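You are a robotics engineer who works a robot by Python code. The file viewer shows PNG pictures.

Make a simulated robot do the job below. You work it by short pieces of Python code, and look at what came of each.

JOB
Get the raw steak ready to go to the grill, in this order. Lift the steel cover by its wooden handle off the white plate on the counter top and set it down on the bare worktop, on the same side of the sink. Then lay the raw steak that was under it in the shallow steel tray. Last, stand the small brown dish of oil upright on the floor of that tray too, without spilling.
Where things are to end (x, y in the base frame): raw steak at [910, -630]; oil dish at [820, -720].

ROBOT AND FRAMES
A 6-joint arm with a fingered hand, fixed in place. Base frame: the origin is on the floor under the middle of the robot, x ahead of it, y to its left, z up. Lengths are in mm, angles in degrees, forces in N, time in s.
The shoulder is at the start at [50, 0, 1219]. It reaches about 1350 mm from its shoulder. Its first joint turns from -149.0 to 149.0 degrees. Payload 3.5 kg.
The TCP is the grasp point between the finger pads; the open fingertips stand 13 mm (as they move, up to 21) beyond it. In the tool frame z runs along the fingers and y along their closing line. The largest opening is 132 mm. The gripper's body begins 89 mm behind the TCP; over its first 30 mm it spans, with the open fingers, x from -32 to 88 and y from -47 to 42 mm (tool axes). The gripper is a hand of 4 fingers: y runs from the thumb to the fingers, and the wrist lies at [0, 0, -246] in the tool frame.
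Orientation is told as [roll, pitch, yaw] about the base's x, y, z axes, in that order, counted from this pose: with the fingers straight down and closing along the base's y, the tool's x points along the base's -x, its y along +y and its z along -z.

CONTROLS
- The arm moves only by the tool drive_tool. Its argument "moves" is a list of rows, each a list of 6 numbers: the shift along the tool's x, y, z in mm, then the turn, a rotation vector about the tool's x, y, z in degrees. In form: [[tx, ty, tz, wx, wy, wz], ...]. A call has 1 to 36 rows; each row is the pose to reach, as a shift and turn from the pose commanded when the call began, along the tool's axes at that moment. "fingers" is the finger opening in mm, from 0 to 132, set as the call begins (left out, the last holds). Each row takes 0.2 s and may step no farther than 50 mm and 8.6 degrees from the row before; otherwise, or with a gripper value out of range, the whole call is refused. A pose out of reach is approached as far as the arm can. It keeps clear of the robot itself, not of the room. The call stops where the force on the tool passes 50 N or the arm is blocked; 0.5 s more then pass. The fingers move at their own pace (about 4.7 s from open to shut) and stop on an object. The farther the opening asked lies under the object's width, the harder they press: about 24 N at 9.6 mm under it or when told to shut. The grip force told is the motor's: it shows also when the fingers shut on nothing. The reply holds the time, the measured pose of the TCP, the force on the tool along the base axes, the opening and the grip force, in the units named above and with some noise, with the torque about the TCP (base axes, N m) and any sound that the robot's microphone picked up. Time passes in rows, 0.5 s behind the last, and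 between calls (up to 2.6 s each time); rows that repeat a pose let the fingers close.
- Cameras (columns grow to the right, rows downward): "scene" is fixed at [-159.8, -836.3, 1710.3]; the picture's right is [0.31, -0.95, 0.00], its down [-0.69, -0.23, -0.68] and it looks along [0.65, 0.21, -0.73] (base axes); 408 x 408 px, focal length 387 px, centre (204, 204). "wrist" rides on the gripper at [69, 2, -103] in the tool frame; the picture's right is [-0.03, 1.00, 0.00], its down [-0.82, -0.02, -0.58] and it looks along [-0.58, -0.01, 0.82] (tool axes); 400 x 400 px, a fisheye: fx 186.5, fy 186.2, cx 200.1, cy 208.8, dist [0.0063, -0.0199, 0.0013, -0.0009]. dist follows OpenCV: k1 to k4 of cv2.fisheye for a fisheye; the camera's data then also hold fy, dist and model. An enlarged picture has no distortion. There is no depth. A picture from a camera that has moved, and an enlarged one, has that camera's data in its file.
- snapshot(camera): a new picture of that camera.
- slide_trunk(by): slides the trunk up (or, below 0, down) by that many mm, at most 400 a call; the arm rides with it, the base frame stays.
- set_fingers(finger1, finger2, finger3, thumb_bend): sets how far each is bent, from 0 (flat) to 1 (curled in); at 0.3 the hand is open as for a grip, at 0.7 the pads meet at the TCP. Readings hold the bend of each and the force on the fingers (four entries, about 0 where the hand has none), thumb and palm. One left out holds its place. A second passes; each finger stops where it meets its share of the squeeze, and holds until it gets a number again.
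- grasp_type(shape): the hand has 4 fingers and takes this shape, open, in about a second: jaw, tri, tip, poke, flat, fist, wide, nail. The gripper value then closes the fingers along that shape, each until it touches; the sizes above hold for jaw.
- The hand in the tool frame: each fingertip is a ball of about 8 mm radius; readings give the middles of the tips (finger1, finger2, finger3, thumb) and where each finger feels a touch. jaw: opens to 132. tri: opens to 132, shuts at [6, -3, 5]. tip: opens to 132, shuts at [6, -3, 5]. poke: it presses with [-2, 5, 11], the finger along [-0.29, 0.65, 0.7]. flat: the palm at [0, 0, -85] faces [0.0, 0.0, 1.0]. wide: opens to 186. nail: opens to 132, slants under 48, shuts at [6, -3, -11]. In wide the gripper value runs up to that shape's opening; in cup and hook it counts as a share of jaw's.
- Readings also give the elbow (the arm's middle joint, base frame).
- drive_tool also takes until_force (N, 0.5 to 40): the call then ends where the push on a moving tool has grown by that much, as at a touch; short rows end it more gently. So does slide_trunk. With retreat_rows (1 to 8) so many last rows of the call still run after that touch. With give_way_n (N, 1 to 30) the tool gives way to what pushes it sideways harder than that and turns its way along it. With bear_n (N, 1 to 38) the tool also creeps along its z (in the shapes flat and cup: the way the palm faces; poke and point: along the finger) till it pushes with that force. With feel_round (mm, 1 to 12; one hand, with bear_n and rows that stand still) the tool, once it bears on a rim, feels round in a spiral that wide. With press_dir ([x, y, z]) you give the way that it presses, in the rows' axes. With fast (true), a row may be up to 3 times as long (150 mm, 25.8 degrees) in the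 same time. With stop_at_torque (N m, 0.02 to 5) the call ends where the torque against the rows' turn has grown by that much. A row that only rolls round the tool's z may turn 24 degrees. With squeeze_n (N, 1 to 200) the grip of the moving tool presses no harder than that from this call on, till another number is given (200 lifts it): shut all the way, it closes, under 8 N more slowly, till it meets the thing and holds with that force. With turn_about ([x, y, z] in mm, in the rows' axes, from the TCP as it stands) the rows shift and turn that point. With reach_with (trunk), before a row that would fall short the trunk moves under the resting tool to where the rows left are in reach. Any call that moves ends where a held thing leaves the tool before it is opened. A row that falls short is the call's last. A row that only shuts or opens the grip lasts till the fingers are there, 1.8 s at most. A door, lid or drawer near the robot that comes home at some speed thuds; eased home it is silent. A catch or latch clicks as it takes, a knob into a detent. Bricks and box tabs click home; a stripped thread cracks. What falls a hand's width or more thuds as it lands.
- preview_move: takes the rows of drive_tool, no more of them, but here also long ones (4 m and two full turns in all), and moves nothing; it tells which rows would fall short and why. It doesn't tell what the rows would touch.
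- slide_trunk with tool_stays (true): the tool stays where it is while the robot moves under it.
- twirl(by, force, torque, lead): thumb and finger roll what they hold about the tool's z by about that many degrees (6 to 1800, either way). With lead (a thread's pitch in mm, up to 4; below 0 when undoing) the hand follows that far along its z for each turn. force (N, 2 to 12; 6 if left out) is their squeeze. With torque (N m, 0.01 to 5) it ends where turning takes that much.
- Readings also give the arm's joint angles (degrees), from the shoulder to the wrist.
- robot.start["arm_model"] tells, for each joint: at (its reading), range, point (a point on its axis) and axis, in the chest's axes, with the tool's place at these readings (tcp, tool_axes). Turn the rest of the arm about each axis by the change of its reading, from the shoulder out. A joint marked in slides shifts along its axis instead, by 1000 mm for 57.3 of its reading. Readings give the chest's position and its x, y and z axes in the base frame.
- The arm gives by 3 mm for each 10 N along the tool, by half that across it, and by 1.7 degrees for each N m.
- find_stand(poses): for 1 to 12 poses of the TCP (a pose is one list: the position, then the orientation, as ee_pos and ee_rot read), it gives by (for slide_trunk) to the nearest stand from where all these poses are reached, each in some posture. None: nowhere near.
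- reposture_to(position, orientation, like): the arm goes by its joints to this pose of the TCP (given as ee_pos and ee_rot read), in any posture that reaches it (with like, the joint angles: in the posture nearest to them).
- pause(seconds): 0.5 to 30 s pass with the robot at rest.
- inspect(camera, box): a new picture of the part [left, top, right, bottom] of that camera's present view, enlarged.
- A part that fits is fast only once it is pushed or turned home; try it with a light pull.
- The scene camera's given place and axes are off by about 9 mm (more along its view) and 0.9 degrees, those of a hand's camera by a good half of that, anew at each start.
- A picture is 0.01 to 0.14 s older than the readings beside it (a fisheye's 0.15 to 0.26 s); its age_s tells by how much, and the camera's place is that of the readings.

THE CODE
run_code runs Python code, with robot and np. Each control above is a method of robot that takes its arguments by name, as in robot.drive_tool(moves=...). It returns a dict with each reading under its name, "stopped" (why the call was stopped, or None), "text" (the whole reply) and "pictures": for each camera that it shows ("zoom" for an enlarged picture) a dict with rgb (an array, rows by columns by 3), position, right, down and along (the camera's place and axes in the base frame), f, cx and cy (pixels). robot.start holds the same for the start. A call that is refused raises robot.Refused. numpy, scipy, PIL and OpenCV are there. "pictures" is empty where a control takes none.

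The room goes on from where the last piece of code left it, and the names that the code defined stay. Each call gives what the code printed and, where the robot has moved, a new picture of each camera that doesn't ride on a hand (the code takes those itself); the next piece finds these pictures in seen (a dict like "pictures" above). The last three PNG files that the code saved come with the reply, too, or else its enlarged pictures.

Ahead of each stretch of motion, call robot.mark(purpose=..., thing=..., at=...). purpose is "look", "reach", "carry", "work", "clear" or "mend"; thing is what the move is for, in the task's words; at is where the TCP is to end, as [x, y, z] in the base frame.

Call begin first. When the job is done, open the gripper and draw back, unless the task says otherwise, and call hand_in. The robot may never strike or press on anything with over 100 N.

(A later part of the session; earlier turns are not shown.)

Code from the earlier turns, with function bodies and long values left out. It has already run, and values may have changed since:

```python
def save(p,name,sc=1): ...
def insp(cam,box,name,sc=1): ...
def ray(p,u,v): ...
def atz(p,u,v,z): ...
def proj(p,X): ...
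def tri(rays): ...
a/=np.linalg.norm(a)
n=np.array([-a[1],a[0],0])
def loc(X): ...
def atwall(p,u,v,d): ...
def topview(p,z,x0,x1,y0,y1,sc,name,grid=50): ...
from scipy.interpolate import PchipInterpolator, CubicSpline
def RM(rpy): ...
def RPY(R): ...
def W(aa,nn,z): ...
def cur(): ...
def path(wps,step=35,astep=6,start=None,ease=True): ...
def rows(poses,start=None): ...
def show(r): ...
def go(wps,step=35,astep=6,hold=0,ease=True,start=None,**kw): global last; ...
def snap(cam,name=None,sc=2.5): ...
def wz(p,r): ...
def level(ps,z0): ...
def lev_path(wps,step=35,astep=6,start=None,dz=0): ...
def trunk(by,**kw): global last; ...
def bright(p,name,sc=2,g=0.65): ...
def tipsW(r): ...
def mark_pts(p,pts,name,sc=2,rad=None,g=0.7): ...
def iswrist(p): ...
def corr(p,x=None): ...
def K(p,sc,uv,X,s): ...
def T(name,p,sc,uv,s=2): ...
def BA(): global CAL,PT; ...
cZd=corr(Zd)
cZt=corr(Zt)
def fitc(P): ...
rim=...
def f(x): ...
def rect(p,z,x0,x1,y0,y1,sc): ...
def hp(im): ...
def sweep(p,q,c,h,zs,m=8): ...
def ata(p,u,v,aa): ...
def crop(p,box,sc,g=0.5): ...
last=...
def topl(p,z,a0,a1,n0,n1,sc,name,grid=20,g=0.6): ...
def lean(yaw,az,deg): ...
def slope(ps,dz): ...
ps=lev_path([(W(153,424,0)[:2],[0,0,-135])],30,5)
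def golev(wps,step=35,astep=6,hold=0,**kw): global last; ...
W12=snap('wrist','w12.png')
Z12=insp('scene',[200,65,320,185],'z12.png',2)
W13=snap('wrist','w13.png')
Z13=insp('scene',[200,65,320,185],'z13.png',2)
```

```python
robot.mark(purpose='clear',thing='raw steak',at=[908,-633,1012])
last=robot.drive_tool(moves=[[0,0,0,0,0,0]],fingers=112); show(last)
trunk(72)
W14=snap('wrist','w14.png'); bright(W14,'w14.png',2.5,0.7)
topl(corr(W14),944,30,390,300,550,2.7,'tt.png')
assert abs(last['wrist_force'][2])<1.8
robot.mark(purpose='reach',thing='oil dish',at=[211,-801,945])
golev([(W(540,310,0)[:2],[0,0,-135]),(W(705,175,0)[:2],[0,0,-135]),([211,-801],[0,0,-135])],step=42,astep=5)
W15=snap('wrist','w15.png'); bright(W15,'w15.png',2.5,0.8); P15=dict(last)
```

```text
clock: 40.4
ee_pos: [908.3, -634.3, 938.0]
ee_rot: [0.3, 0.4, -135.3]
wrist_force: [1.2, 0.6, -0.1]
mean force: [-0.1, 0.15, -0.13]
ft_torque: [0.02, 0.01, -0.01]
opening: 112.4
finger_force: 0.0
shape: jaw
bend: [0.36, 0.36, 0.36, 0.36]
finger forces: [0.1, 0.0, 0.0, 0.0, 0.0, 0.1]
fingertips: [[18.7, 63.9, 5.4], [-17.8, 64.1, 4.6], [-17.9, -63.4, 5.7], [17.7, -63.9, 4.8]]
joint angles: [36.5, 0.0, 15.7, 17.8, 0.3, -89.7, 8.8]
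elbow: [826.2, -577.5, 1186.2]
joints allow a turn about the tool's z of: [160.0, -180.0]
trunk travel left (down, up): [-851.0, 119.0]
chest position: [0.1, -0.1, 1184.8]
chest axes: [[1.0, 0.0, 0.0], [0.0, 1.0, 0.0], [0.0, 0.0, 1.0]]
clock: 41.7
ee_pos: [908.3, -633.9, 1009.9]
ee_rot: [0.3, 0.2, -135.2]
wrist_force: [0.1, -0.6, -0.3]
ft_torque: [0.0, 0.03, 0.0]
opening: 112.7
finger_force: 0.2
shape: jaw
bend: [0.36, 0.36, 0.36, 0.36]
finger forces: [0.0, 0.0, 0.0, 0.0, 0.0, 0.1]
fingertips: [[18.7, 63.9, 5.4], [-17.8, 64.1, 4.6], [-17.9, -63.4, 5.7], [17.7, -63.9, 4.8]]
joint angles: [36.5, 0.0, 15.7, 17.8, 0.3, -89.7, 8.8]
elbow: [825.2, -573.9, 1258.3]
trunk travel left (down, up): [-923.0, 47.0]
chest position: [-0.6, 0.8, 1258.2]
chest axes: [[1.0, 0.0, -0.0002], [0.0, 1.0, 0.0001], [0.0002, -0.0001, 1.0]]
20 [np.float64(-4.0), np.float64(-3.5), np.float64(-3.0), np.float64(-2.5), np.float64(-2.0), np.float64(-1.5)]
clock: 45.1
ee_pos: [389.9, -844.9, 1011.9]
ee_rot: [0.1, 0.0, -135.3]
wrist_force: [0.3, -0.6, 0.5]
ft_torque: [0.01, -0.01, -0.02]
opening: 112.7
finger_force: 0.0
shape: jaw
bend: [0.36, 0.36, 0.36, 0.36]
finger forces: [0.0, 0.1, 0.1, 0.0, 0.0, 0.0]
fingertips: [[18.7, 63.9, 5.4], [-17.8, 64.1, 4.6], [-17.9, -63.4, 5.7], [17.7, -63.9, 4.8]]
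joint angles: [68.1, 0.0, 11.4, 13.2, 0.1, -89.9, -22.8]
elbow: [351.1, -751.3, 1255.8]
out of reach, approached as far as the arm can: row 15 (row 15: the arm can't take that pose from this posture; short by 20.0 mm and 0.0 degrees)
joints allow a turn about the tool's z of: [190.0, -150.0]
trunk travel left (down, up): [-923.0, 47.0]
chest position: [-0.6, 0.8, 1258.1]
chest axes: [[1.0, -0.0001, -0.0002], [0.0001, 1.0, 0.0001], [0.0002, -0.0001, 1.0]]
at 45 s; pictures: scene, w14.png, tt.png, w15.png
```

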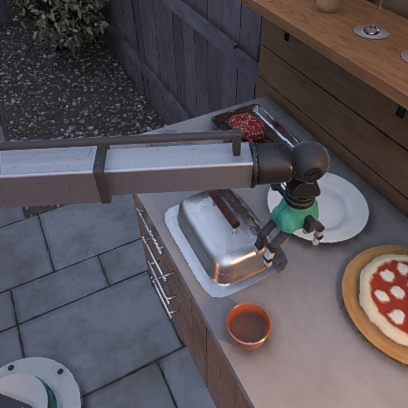

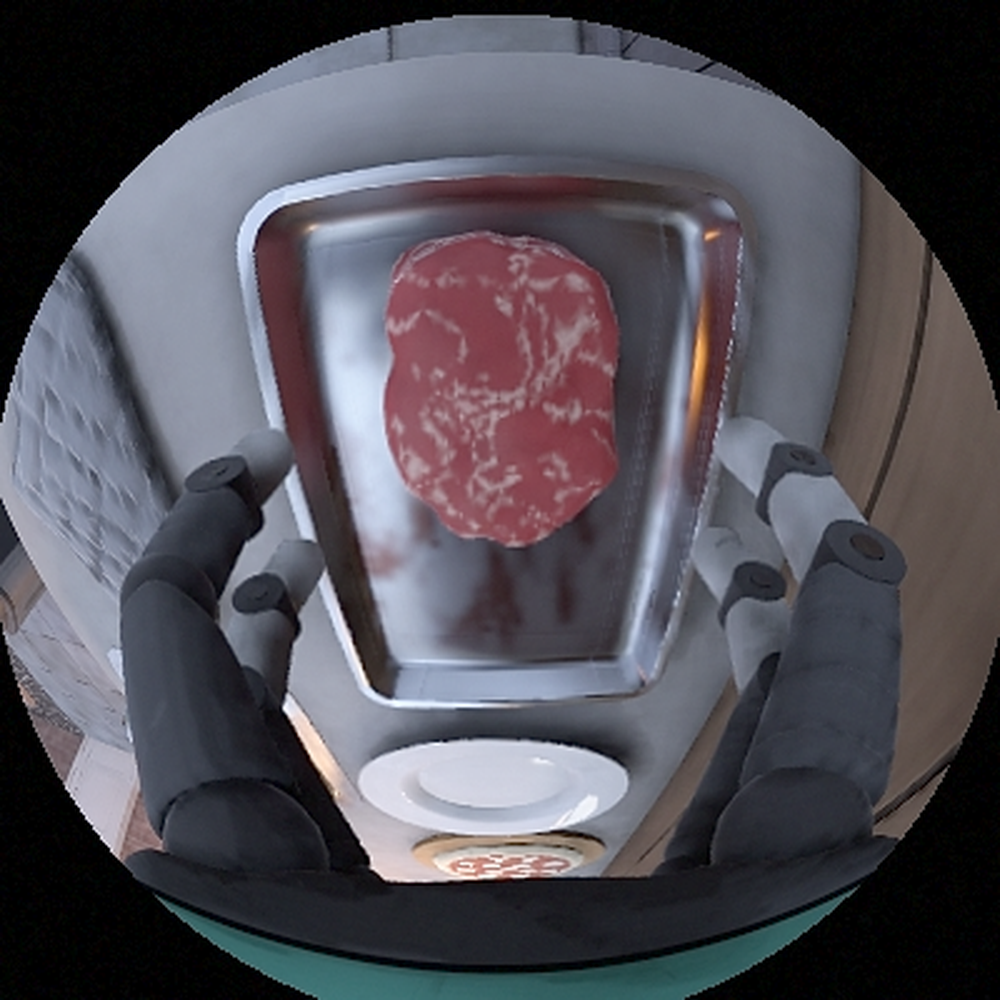

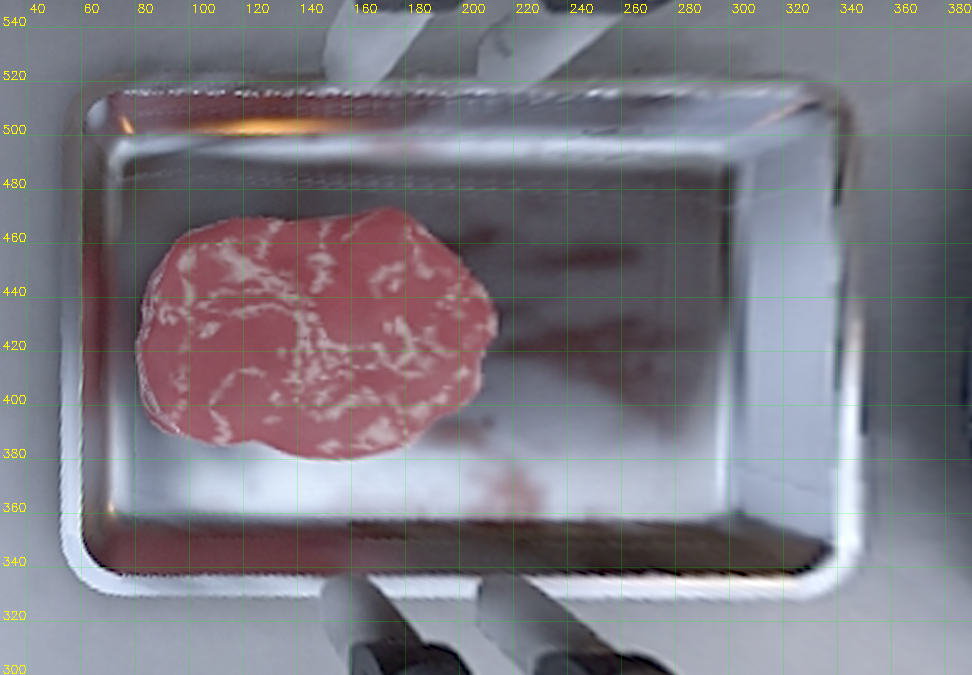

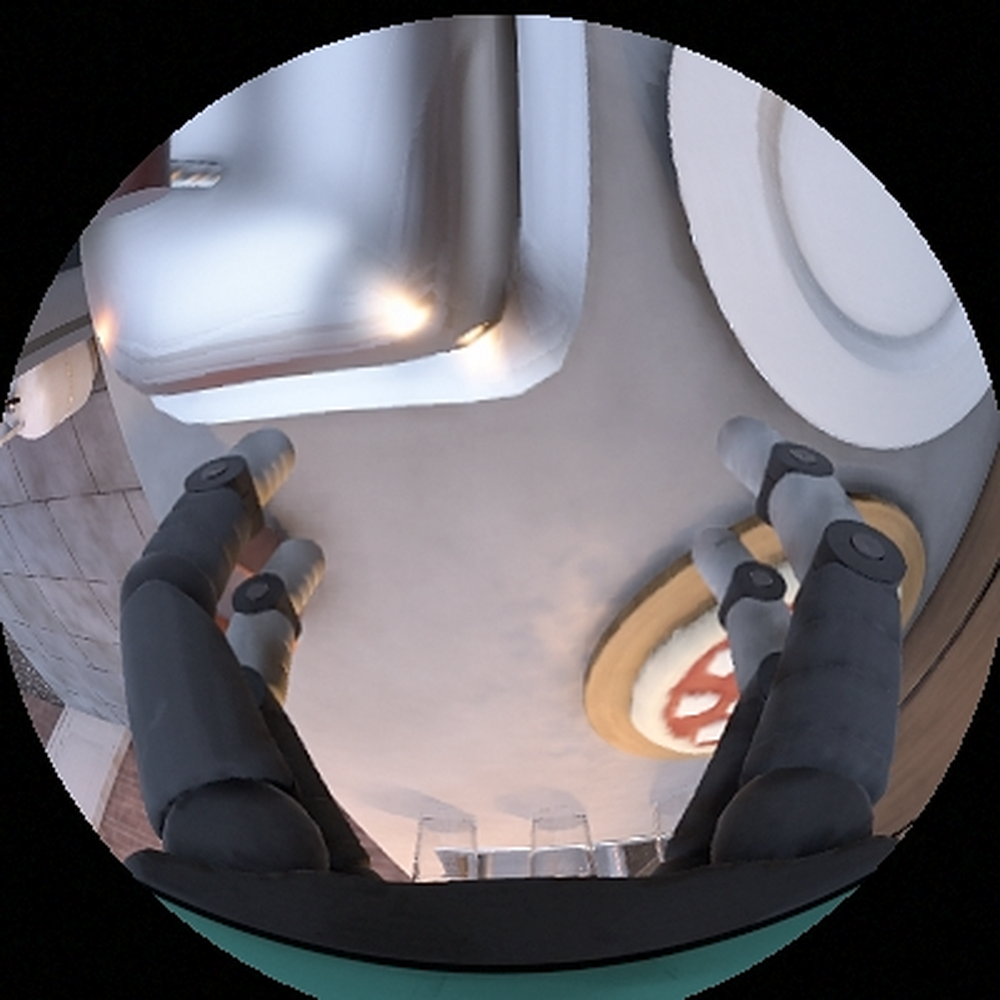

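```python
def okrows(rw): return robot.preview_move(moves=rw)['text'].startswith('every')
def probe(targets):
    p0,r0=cur();Ra=RM(r0);A=[];b=[]
    for t in targets:
        d=Ra.T@(np.r_[t[:2],p0[2]]-p0)
        zs=[z for z in np.arange(-7,7.01,0.25) if okrows([[float(d[0]),float(d[1]),float(z),0,0,0]])]
        print(d[:2],(min(zs),max(zs),len(zs)) if zs else None)
        if zs: A.append([d[0],d[1],1]);b.append((min(zs)+max(zs))/2)
    s=np.linalg.lstsq(np.array(A),np.array(b),rcond=None)[0]
    print('plane',np.degrees(s[:2]),s[2],np.array(A)@s-b); return s
import time;t0=time.time()
p0=cur()[0]
PL=probe([p0+[5,0,0],p0+300*a,p0-300*a,p0-150*n,p0+150*n]);print(time.time()-t0)
```

```text
[3.55 3.52] (np.float64(-1.75), np.float64(3.0), 20)
[-299.99    2.1 ] (np.float64(-2.5), np.float64(2.25), 20)
[299.99  -2.1 ] (np.float64(-2.0), np.float64(2.75), 20)
[  -1.05 -150.  ] (np.float64(-0.75), np.float64(4.0), 20)
[  1.05 150.  ] (np.float64(-2.25), np.float64(2.5), 20)
plane [ 0.05 -0.29] 0.5279457491891103 [-0.11  0.4   0.4  -0.35 -0.35]
110.32848358154297
at 45 s; pictures: scene
```

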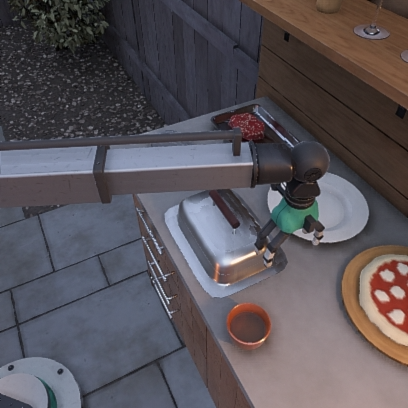

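```python
def flatrows(ps,PL,fix=True):
    p0,r0=cur();Ra=RM([0,0,r0[2]]);out=[]
    for i,(p,r) in enumerate(ps):
        d=Ra.T@(np.r_[p[:2],p0[2]]-p0);k=(i+1)/len(ps) if fix else 0
        out.append([float(v) for v in (d[0],d[1],PL[0]*d[0]+PL[1]*d[1]+PL[2],np.degrees(PL[1])*k,-np.degrees(PL[0])*k,-(r[2]-r0[2]))])
    return out
ps=path([([211,-801,cur()[0][2]],[0,0,-135])],step=40)
rw=flatrows(ps,PL);print(okrows(rw))
last=robot.drive_tool(moves=rw);show(last)
W15=snap('wrist','w15.png'); bright(W15,'w15.png',2.5,0.8); P15=dict(last)
Z15=insp('wrist',[135,85,265,215],'z15.png',2)
```

```text
True
clock: 46.9
ee_pos: [213.4, -803.4, 1010.5]
ee_rot: [0.1, 0.0, -134.8]
wrist_force: [-0.3, -0.3, -0.4]
ft_torque: [-0.03, 0.0, 0.01]
opening: 112.7
finger_force: 0.2
shape: jaw
bend: [0.36, 0.36, 0.36, 0.36]
finger forces: [0.1, 0.0, 0.0, 0.1, 0.0, 0.0]
fingertips: [[18.7, 63.9, 5.4], [-17.8, 64.1, 4.6], [-17.9, -63.4, 5.7], [17.7, -63.9, 4.8]]
joint angles: [78.6, 0.0, 8.9, 10.6, 0.1, -89.9, -33.8]
elbow: [193.3, -705.3, 1258.2]
joints allow a turn about the tool's z of: [200.0, -130.0]
trunk travel left (down, up): [-923.0, 47.0]
chest position: [-0.8, 0.9, 1258.1]
chest axes: [[1.0, 0.0, 0.0], [0.0, 1.0, 0.0], [0.0, 0.0, 1.0]]
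z15.png (400, 400, 3) {'position': array([ 263. , -754.4, 1114.2]), 'right': array([ 0.69, -0.72,  0.  ]), 'down': array([-0.59, -0.56,  0.58]), 'along': array([-0.42, -0.4 , -0.82]), 'f': 459.8, 'cx': 200.1, 'cy': 382.6, 'age_s': 0.236}
at 47 s; pictures: scene, w15.png, z15.png
```

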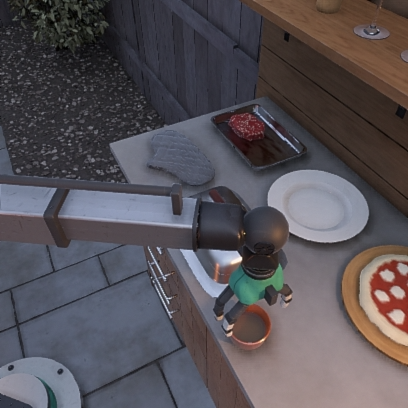

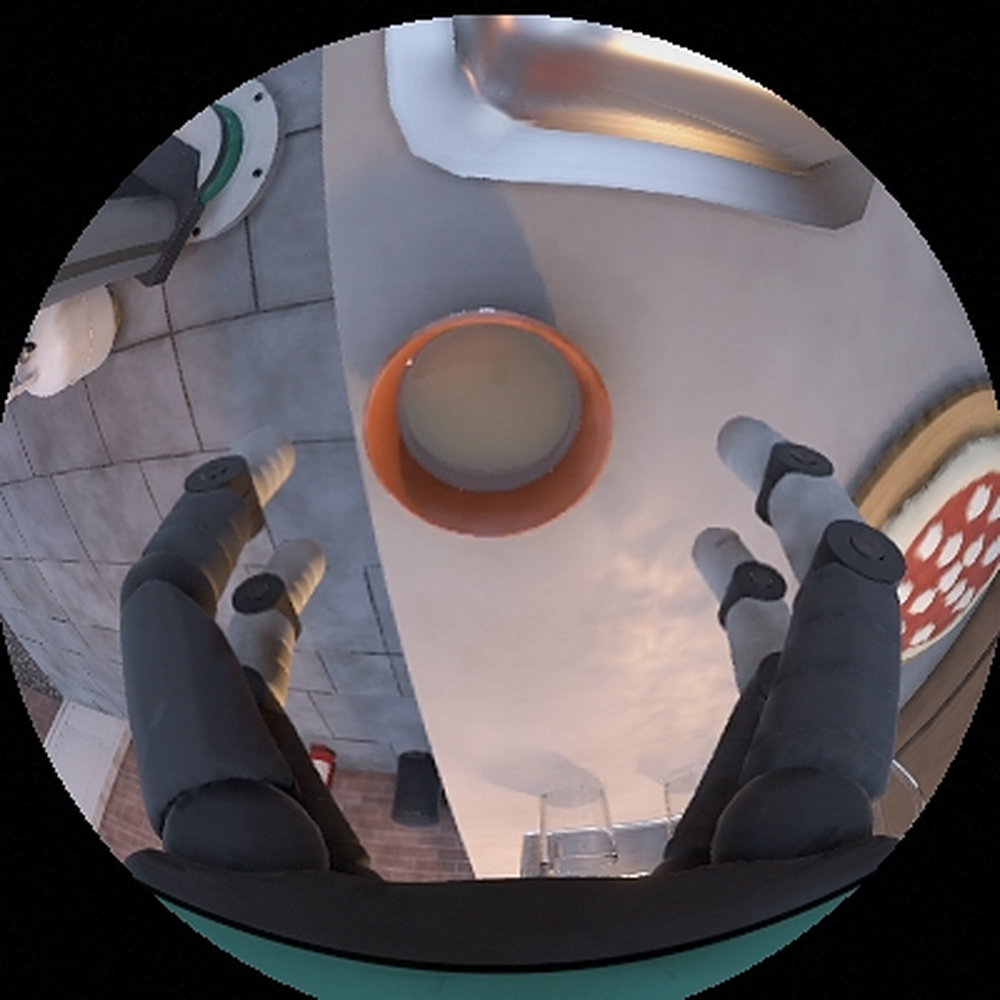

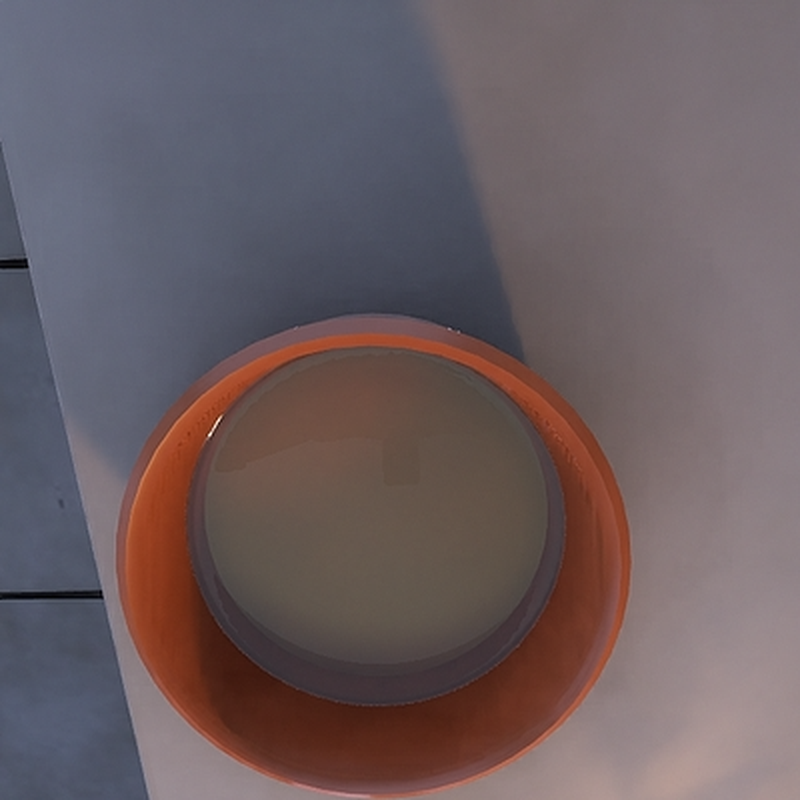

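```python
cZ15=corr(Z15)
rimw=[(116,565),(135,465),(200,375),(290,326),(375,314),(470,332),(560,390),(618,480),(632,565),(605,675),(520,762),(375,799),(240,762),(145,675)]
for z in (950,954,958,962):
    print(z,fitc([atz(cZ15,u/2,v/2,z) for u,v in rimw]),fitc([atz(cZd,u/2,v/2,z) for u,v in rim]))
for z in (926,930,934):
    print('oil',z,fitc([atz(cZ15,u/2,v/2,z) for u,v in [(187,520),(240,395),(375,346),(510,395),(566,520),(520,645),(375,706),(235,645)]]),fitc([atz(cZd,u/2,v/2,z) for u,v in [(218,410),(250,308),(320,252),(400,235),(500,260),(580,338),(608,430)]]))
cW14=corr(W14)
for z in (936,940,944):
    print('tray',z,[loc(atz(cW14,u/2.5,v/2.5,z)).round()[:2] for u,v in [(500,154),(510,708),(252,360),(742,360)]],[loc(atz(cZt,u/2,v/2,z)).round()[:2] for u,v in [(230,165),(560,520),(220,412),(560,280)]])
```

```text
950 (array([ 204.99, -801.6 ]), np.float64(48.539737163077234)) (array([ 214.24, -801.32]), np.float64(45.88692185702792))
954 (array([ 206.4 , -800.37]), np.float64(47.3289269298995)) (array([ 212.26, -801.49]), np.float64(45.645261501409315))
958 (array([ 207.81, -799.14]), np.float64(46.11811669670851)) (array([ 210.28, -801.67]), np.float64(45.40360114577604))
962 (array([ 209.22, -797.91]), np.float64(44.90730646350708)) (array([ 208.3 , -801.85]), np.float64(45.16194079016135))
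oil 926 (array([ 205.18, -801.37]), np.float64(39.57780361726429)) (array([ 214.6 , -801.17]), np.float64(37.91579255434913))
oil 930 (array([ 206.4, -800.3]), np.float64(38.719071346770285)) (array([ 212.67, -801.35]), np.float64(37.72222797764175))
oil 934 (array([ 207.62, -799.24]), np.float64(37.8603390762896)) (array([ 210.75, -801.52]), np.float64(37.52866340092522))
tray 936 [array([ 50., 429.]), array([362., 425.]), array([119., 324.]), array([127., 526.])] [array([ 45., 431.]), array([357., 420.]), array([220., 325.]), array([208., 524.])]
tray 940 [array([ 51., 428.]), array([355., 425.]), array([119., 326.]), array([126., 524.])] [array([ 51., 428.]), array([361., 417.]), array([224., 322.]), array([213., 520.])]
tray 944 [array([ 52., 428.]), array([349., 425.]), array([118., 328.]), array([125., 522.])] [array([ 56., 424.]), array([364., 414.]), array([229., 319.]), array([217., 517.])]
at 47 s; pictures: none, as the robot has not moved
```

```python
robot.mark(purpose='reach',thing='oil dish',at=[209,-800,947])
last=robot.drive_tool(moves=[[-0.7,-5,0,0,0,0]]);print(last['ee_pos'],last['ee_rot'])
trunk(-64)
W16=snap('wrist','w16.png')
assert last['stopped'] is None and abs(last['wrist_force'][2])<2.5
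last=robot.drive_tool(moves=[[0,0,0,0,0,0]],fingers=65,squeeze_n=14); show(last)
W17=snap('wrist','w17.png')
Z17=insp('scene',[195,265,305,375],'z17.png',2)
```

```text
[208.6, -800.9, 1010.6] [0.1, 0.0, -134.8]
clock: 48.6
ee_pos: [208.6, -799.8, 946.7]
ee_rot: [0.1, 0.0, -134.8]
wrist_force: [-0.4, -0.2, -0.4]
ft_torque: [0.03, 0.01, 0.02]
opening: 112.7
finger_force: 0.0
shape: jaw
bend: [0.36, 0.36, 0.36, 0.36]
finger forces: [0.0, 0.0, 0.1, 0.1, 0.1, 0.0]
fingertips: [[18.7, 63.9, 5.4], [-17.8, 64.1, 4.6], [-17.9, -63.4, 5.7], [17.7, -63.9, 4.8]]
joint angles: [78.8, 0.0, 8.7, 10.5, 0.0, -89.9, -34.0]
elbow: [187.8, -700.5, 1191.3]
trunk travel left (down, up): [-859.0, 111.0]
chest position: [0.7, -0.7, 1192.3]
chest axes: [[1.0, 0.0, -0.0001], [0.0, 1.0, 0.0002], [0.0001, -0.0002, 1.0]]
clock: 50.2
ee_pos: [208.9, -800.0, 948.2]
ee_rot: [0.1, 0.0, -134.8]
wrist_force: [0.1, -0.3, 0.2]
mean force: [-0.09, 0.02, 0.0]
ft_torque: [-0.01, 0.03, -0.04]
opening: 75.1
finger_force: 13.8
shape: jaw
bend: [0.48, 0.48, 0.47, 0.47]
finger forces: [11.6, 11.9, 13.1, 0.0, 10.1, 0.1]
fingertips: [[17.9, 44.2, 5.0], [-17.4, 43.3, 5.7], [-17.8, -46.5, 5.2], [18.4, -45.7, 5.0]]
touch: [[17.1, 38.8, 3.9], [-17.6, 38.8, 5.1], [-16.9, -41.1, 3.8], [16.8, -40.7, -0.5]]
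joint angles: [78.8, 0.0, 8.7, 10.5, 0.0, -89.9, -34.0]
elbow: [188.6, -702.6, 1192.9]
joints allow a turn about the tool's z of: [200.0, -130.0]
trunk travel left (down, up): [-859.0, 111.0]
chest position: [-0.1, -0.1, 1193.4]
chest axes: [[1.0, 0.0, 0.0], [0.0, 1.0, 0.0001], [0.0, -0.0001, 1.0]]
z17.png (408, 408, 3) {'position': array([-159.8, -836.3, 1710.3]), 'right': array([ 0.31, -0.95,  0.  ]), 'down': array([-0.69, -0.23, -0.68]), 'along': array([ 0.65,  0.21, -0.73]), 'f': 1436.5, 'cx': 33.4, 'cy': -226.3, 'age_s': 0.129}
at 50 s; pictures: scene, w16.png, w17.png, z17.png
```

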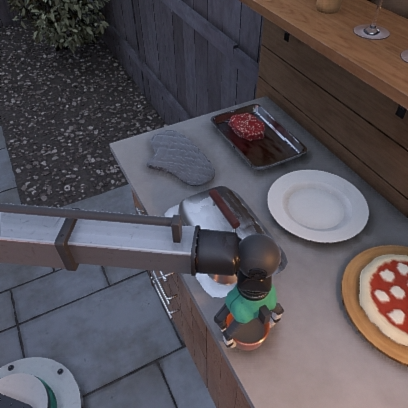

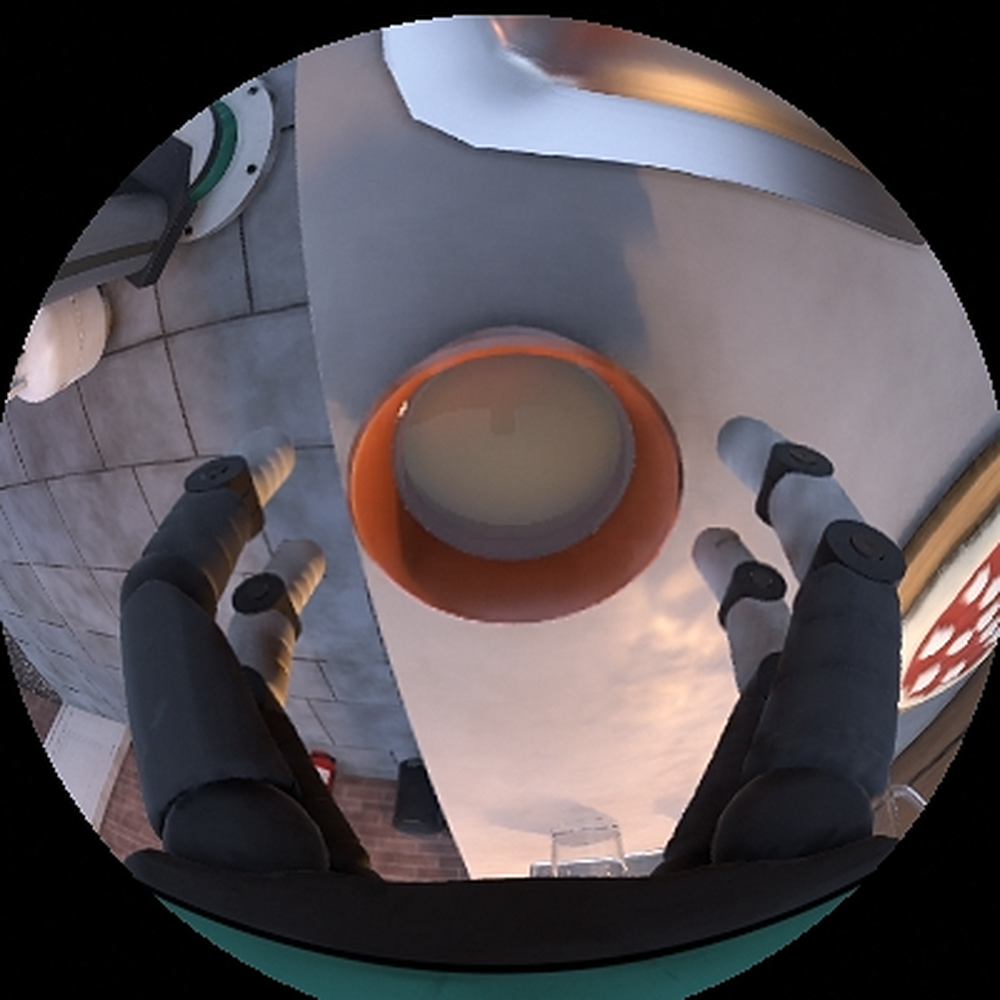

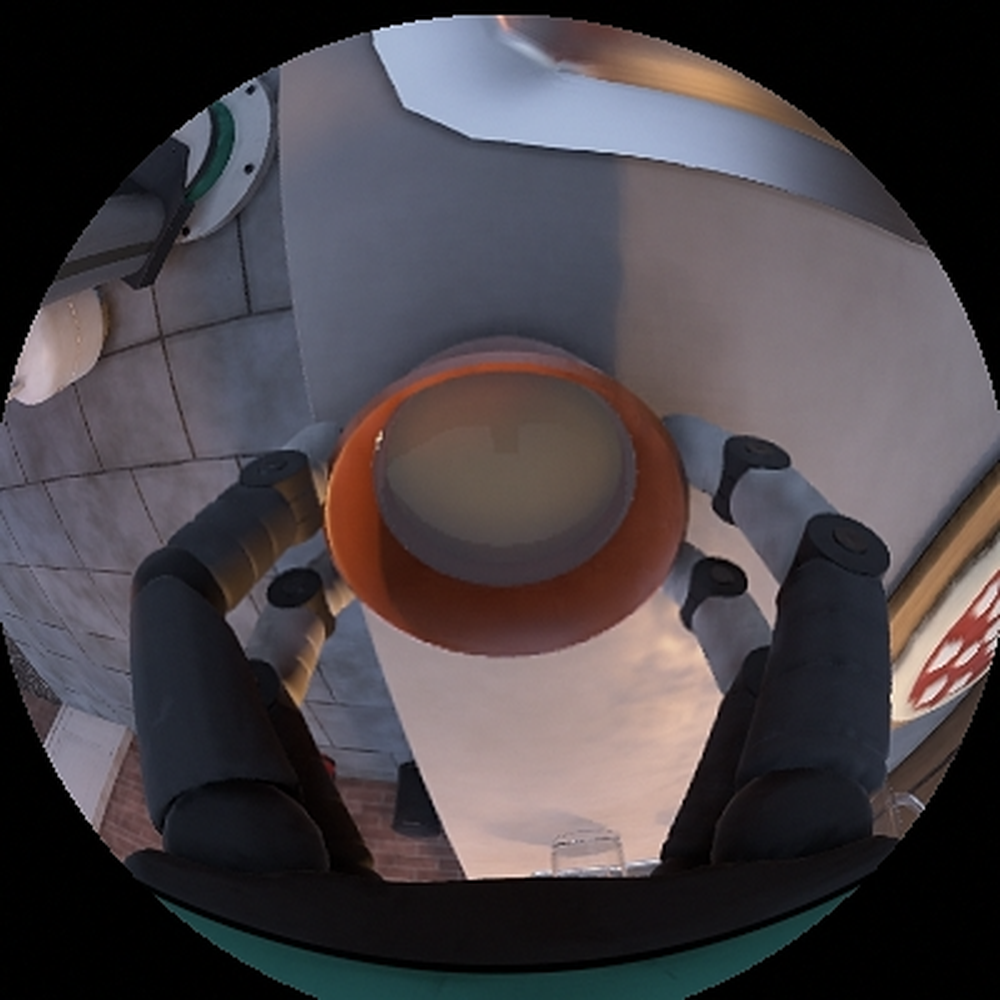

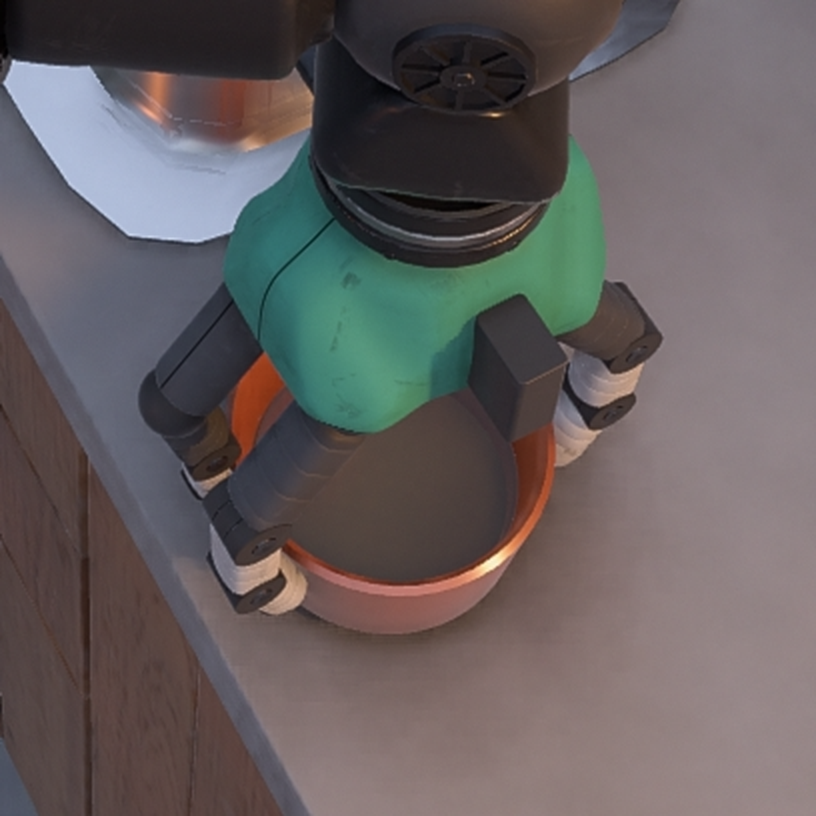

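```python
robot.mark(purpose='carry',thing='oil dish',at=[820,-720,950])
trunk(55)
W18=snap('wrist','w18.png')
p0=cur()[0]
PL=probe([p0+[5,0,0],W(735,230,0),W(640,350,0),W(480,410,0),W(277,424,0)])
```

```text
clock: 51.5
ee_pos: [207.7, -800.6, 1002.8]
ee_rot: [0.1, 0.0, -134.8]
wrist_force: [0.7, -0.5, -1.7]
ft_torque: [0.03, 0.01, 0.01]
opening: 75.0
finger_force: 14.5
shape: jaw
bend: [0.48, 0.48, 0.47, 0.47]
finger forces: [11.6, 12.2, 13.3, 0.1, 10.1, 0.1]
fingertips: [[17.9, 45.5, 5.3], [-17.4, 43.3, 5.7], [-17.8, -46.5, 5.2], [18.4, -45.7, 5.0]]
touch: [[17.1, 39.5, 4.4], [-16.8, 39.7, 4.9], [-16.3, -41.6, 3.4], [16.5, -41.0, -1.4]]
joint angles: [78.8, 0.0, 8.8, 10.5, 0.0, -89.9, -34.0]
elbow: [186.3, -700.3, 1250.1]
trunk travel left (down, up): [-914.0, 56.0]
chest position: [-0.3, 0.6, 1249.8]
chest axes: [[1.0, 0.0, 0.0], [0.0, 1.0, 0.0002], [0.0, -0.0002, 1.0]]
[3.52 3.55] (np.float64(-2.25), np.float64(2.5), 20)
[ 29.36 182.37] (np.float64(-2.5), np.float64(2.25), 20)
[124.15 302.54] (np.float64(-3.25), np.float64(1.5), 20)
[284.05 362.81] (np.float64(-2.75), np.float64(1.5), 18)
[487.02 377.17] (np.float64(-1.75), np.float64(2.25), 17)
plane [ 0.19 -0.26] 0.2734000979835134 [ 0.14 -0.35  0.16  0.16 -0.11]
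at 51 s; pictures: scene, w18.png
```

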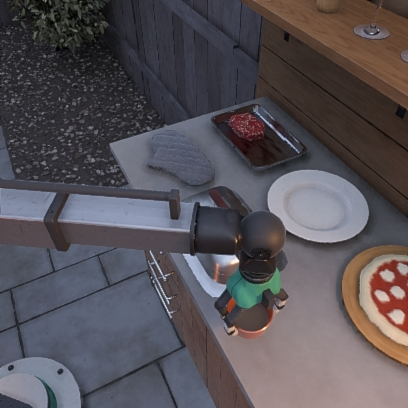

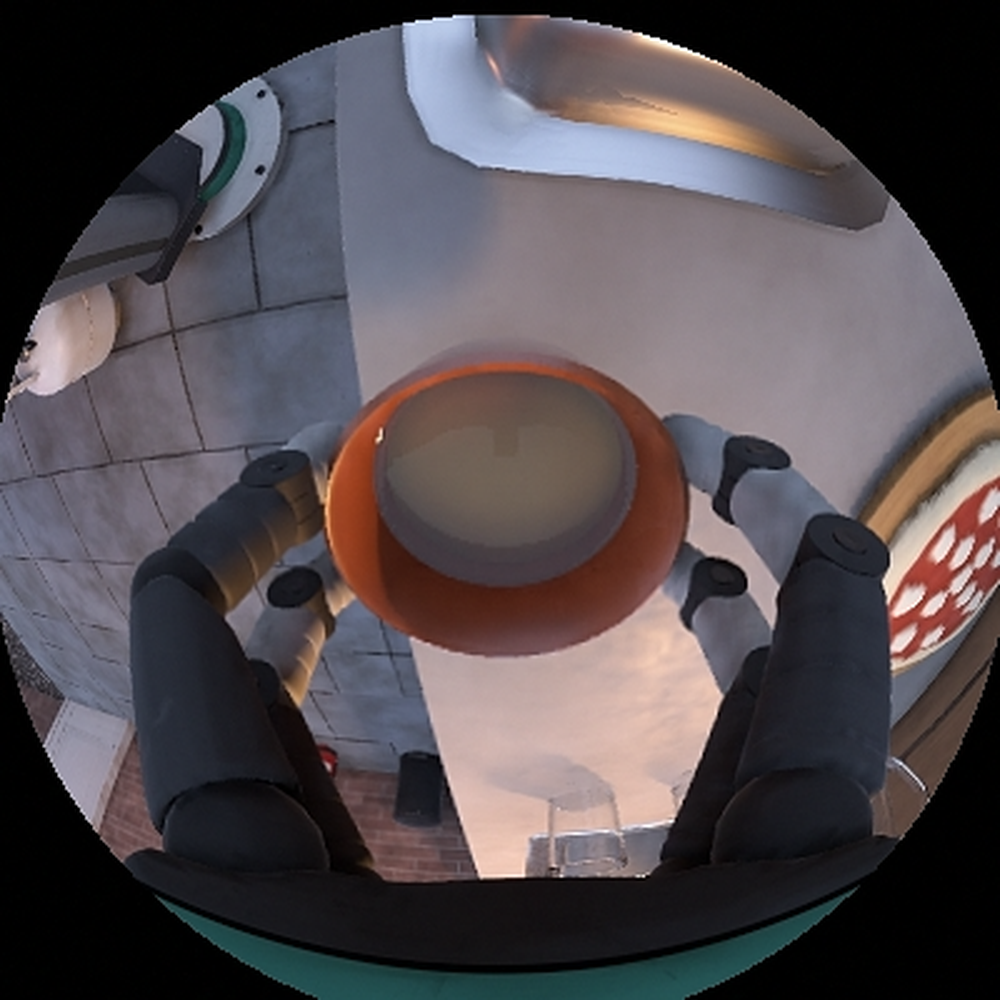

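```python
p0,r0=cur();Ra=RM([0,0,r0[2]])
pts=np.array([p0[:2],W(738,215,0)[:2],W(640,345,0)[:2],W(480,408,0)[:2],W(276.5,424,0)[:2]])
t=np.r_[0,np.cumsum(np.linalg.norm(np.diff(pts,axis=0),axis=1))]
cs=CubicSpline(t,pts,bc_type='natural')
w=np.r_[0.15,0.4,0.65,0.85,np.ones(20),0.85,0.65,0.4,0.15];u=np.cumsum(w)/w.sum()*t[-1]
D_=[Ra.T@(np.r_[q,p0[2]]-p0) for q in cs(u)]
def centre(d):
    z0=PL[0]*d[0]+PL[1]*d[1]+PL[2];e=[]
    for sg in(1,-1):
        lo,hi=0,4
        for _ in range(6):
            m=(lo+hi)/2
            if okrows([[float(d[0]),float(d[1]),float(z0+sg*m),0,0,0]]): lo=m
            else: hi=m
        e.append(sg*lo)
    return z0+np.mean(e),e
idx=[0,3,6,9,12,15,18,21,24,27];cz=[]
for i in idx:
    c,e=centre(D_[i]);cz.append(c);print(i,round(c,2),e)
zz=np.interp(u,u[idx],cz)
rw=[[float(d[0]),float(d[1]),float(z),0,0,0] for d,z in zip(D_,zz)]
assert okrows(rw)
last=robot.drive_tool(moves=rw);show(last)
W19=snap('wrist','w19.png'); bright(W19,'w19.png',2.5,0.7)
Z19=insp('scene',[200,75,320,195],'z19.png',2); bright(Z19,'z19.png',g=0.7)
```

```text
0 0.16 [2.375, -2.5625]
3 0.54 [3.0, -1.9375]
6 -0.12 [2.6875, -2.25]
9 -0.93 [1.9375, -2.625]
12 -0.85 [2.3125, -2.625]
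15 -0.54 [2.375, -2.1875]
18 -0.59 [2.1875, -2.4375]
21 -0.6 [2.0625, -2.8125]
24 -0.25 [2.0, -2.5625]
27 0.2 [2.0625, -1.9375]
clock: 57.4
ee_pos: [820.7, -719.9, 1003.2]
ee_rot: [0.1, -0.1, -134.8]
wrist_force: [0.4, 0.3, -1.5]
ft_torque: [0.03, 0.01, -0.04]
opening: 75.0
finger_force: 14.6
shape: jaw
bend: [0.48, 0.48, 0.47, 0.47]
finger forces: [11.6, 12.1, 13.2, 0.0, 10.1, 0.1]
fingertips: [[18.0, 44.3, 5.2], [-17.4, 43.3, 5.7], [-17.8, -46.5, 5.2], [18.4, -45.7, 5.0]]
touch: [[17.4, 40.1, 3.2], [-16.9, 39.5, 5.8], [-16.6, -41.3, 3.8], [17.1, -41.1, -1.0]]
joint angles: [43.0, 0.0, 15.7, 17.1, -0.1, -89.9, 1.8]
elbow: [746.4, -651.0, 1250.1]
joints allow a turn about the tool's z of: [170.0, -170.0]
trunk travel left (down, up): [-914.0, 56.0]
chest position: [-0.2, 0.7, 1249.7]
chest axes: [[1.0, 0.0, -0.0002], [0.0, 1.0, 0.0001], [0.0002, -0.0001, 1.0]]
z19.png (408, 408, 3) {'position': array([-159.8, -836.3, 1710.3]), 'right': array([ 0.31, -0.95,  0.  ]), 'down': array([-0.69, -0.23, -0.68]), 'along': array([ 0.65,  0.21, -0.73]), 'f': 1316.8, 'cx': 13.6, 'cy': 438.6, 'age_s': 0.123}
at 57 s; pictures: scene, w19.png, z19.png
```

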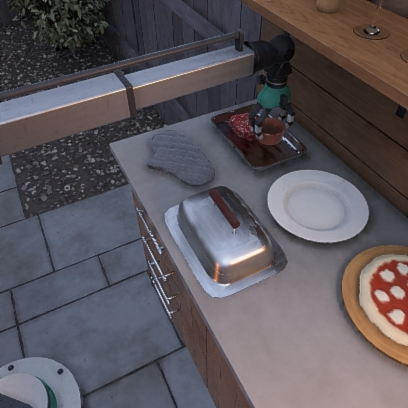

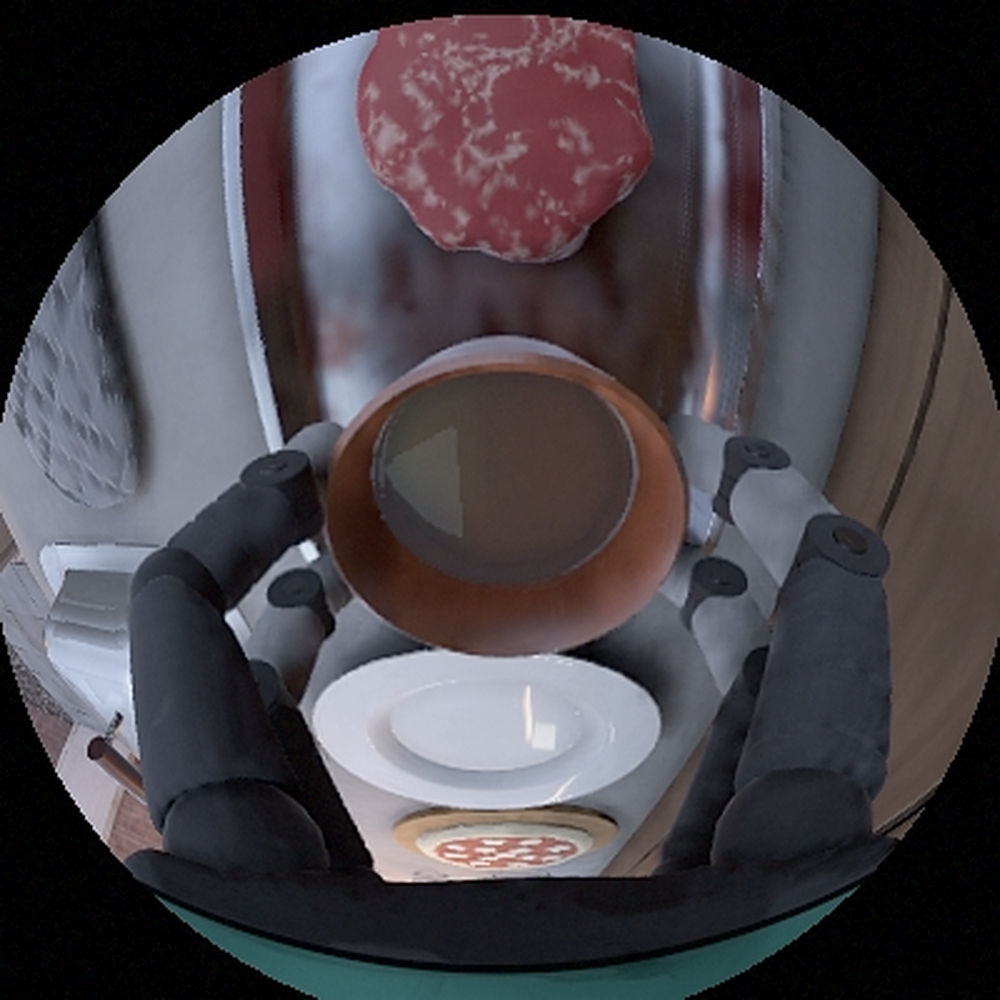

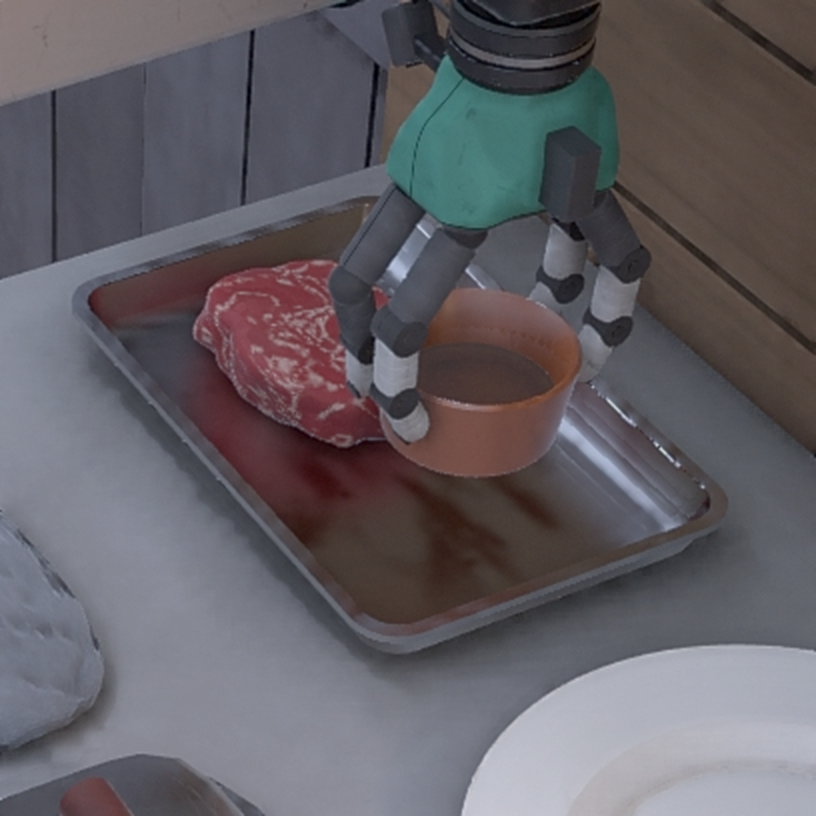

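```python
e=loc(atz(corr(W19),535/2.5,262/2.5,922));print('steak end',e,loc(cur()[0]))
assert e[0]<228
trunk(-42)
trunk(-18,until_force=2.5)
W20=snap('wrist','w20.png'); bright(W20,'w20.png',2.5,0.7)
Z20=insp('scene',[200,75,320,195],'z20.png',2); bright(Z20,'z20.png',g=0.7)
```

```text
steak end [217.19 437.3  922.  ] [ 274.82  424.93 1003.2 ]
clock: 58.3
ee_pos: [820.8, -718.3, 960.6]
ee_rot: [0.1, 0.0, -134.8]
wrist_force: [-0.3, -0.4, -1.7]
ft_torque: [0.01, 0.02, -0.01]
opening: 75.0
finger_force: 13.7
shape: jaw
bend: [0.48, 0.48, 0.47, 0.47]
finger forces: [11.6, 12.1, 13.3, 0.0, 10.1, 0.0]
fingertips: [[18.0, 44.3, 5.2], [-17.4, 43.3, 5.7], [-17.8, -46.5, 5.2], [18.4, -45.7, 5.0]]
touch: [[16.8, 40.3, 4.0], [-17.5, 39.8, 4.9], [-17.4, -41.1, 3.7], [17.1, -40.6, -1.5]]
joint angles: [43.0, 0.0, 15.7, 17.1, 0.0, -89.9, 1.8]
elbow: [745.1, -649.5, 1206.8]
trunk travel left (down, up): [-872.0, 98.0]
chest position: [-0.2, 0.9, 1206.8]
chest axes: [[1.0, 0.0, -0.0003], [0.0, 1.0, 0.0002], [0.0003, -0.0002, 1.0]]
clock: 59.8
ee_pos: [819.4, -719.2, 951.7]
ee_rot: [0.1, 0.0, -134.8]
wrist_force: [-0.2, 0.8, -1.7]
ft_torque: [-0.01, 0.02, -0.01]
opening: 74.2
finger_force: 13.6
shape: jaw
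bend: [0.48, 0.48, 0.47, 0.48]
finger forces: [12.4, 13.1, 14.8, 0.1, 10.4, 0.1]
fingertips: [[17.8, 44.5, 4.9], [-18.6, 45.1, 4.9], [-17.8, -46.5, 5.2], [18.4, -45.7, 5.0]]
touch: [[17.1, 40.2, 4.4], [-16.7, 40.3, 4.1], [-17.1, -40.9, 3.8], [16.5, -40.9, -1.0]]
joint angles: [43.1, 0.0, 15.7, 17.1, 0.0, -90.0, 1.7]
elbow: [744.4, -649.3, 1198.6]
trunk travel left (down, up): [-862.0, 108.0]
chest position: [-0.9, 0.3, 1199.1]
chest axes: [[1.0, 0.0, 0.0001], [0.0, 1.0, -0.0001], [-0.0001, 0.0001, 1.0]]
stopped: the force on the tool changed by as much as was asked; the commanded pose is now the measured one
z20.png (408, 408, 3) {'position': array([-159.8, -836.3, 1710.3]), 'right': array([ 0.31, -0.95,  0.  ]), 'down': array([-0.69, -0.23, -0.68]), 'along': array([ 0.65,  0.21, -0.73]), 'f': 1316.8, 'cx': 13.6, 'cy': 438.6, 'age_s': 0.111}
at 60 s; pictures: scene, w20.png, z20.png
```

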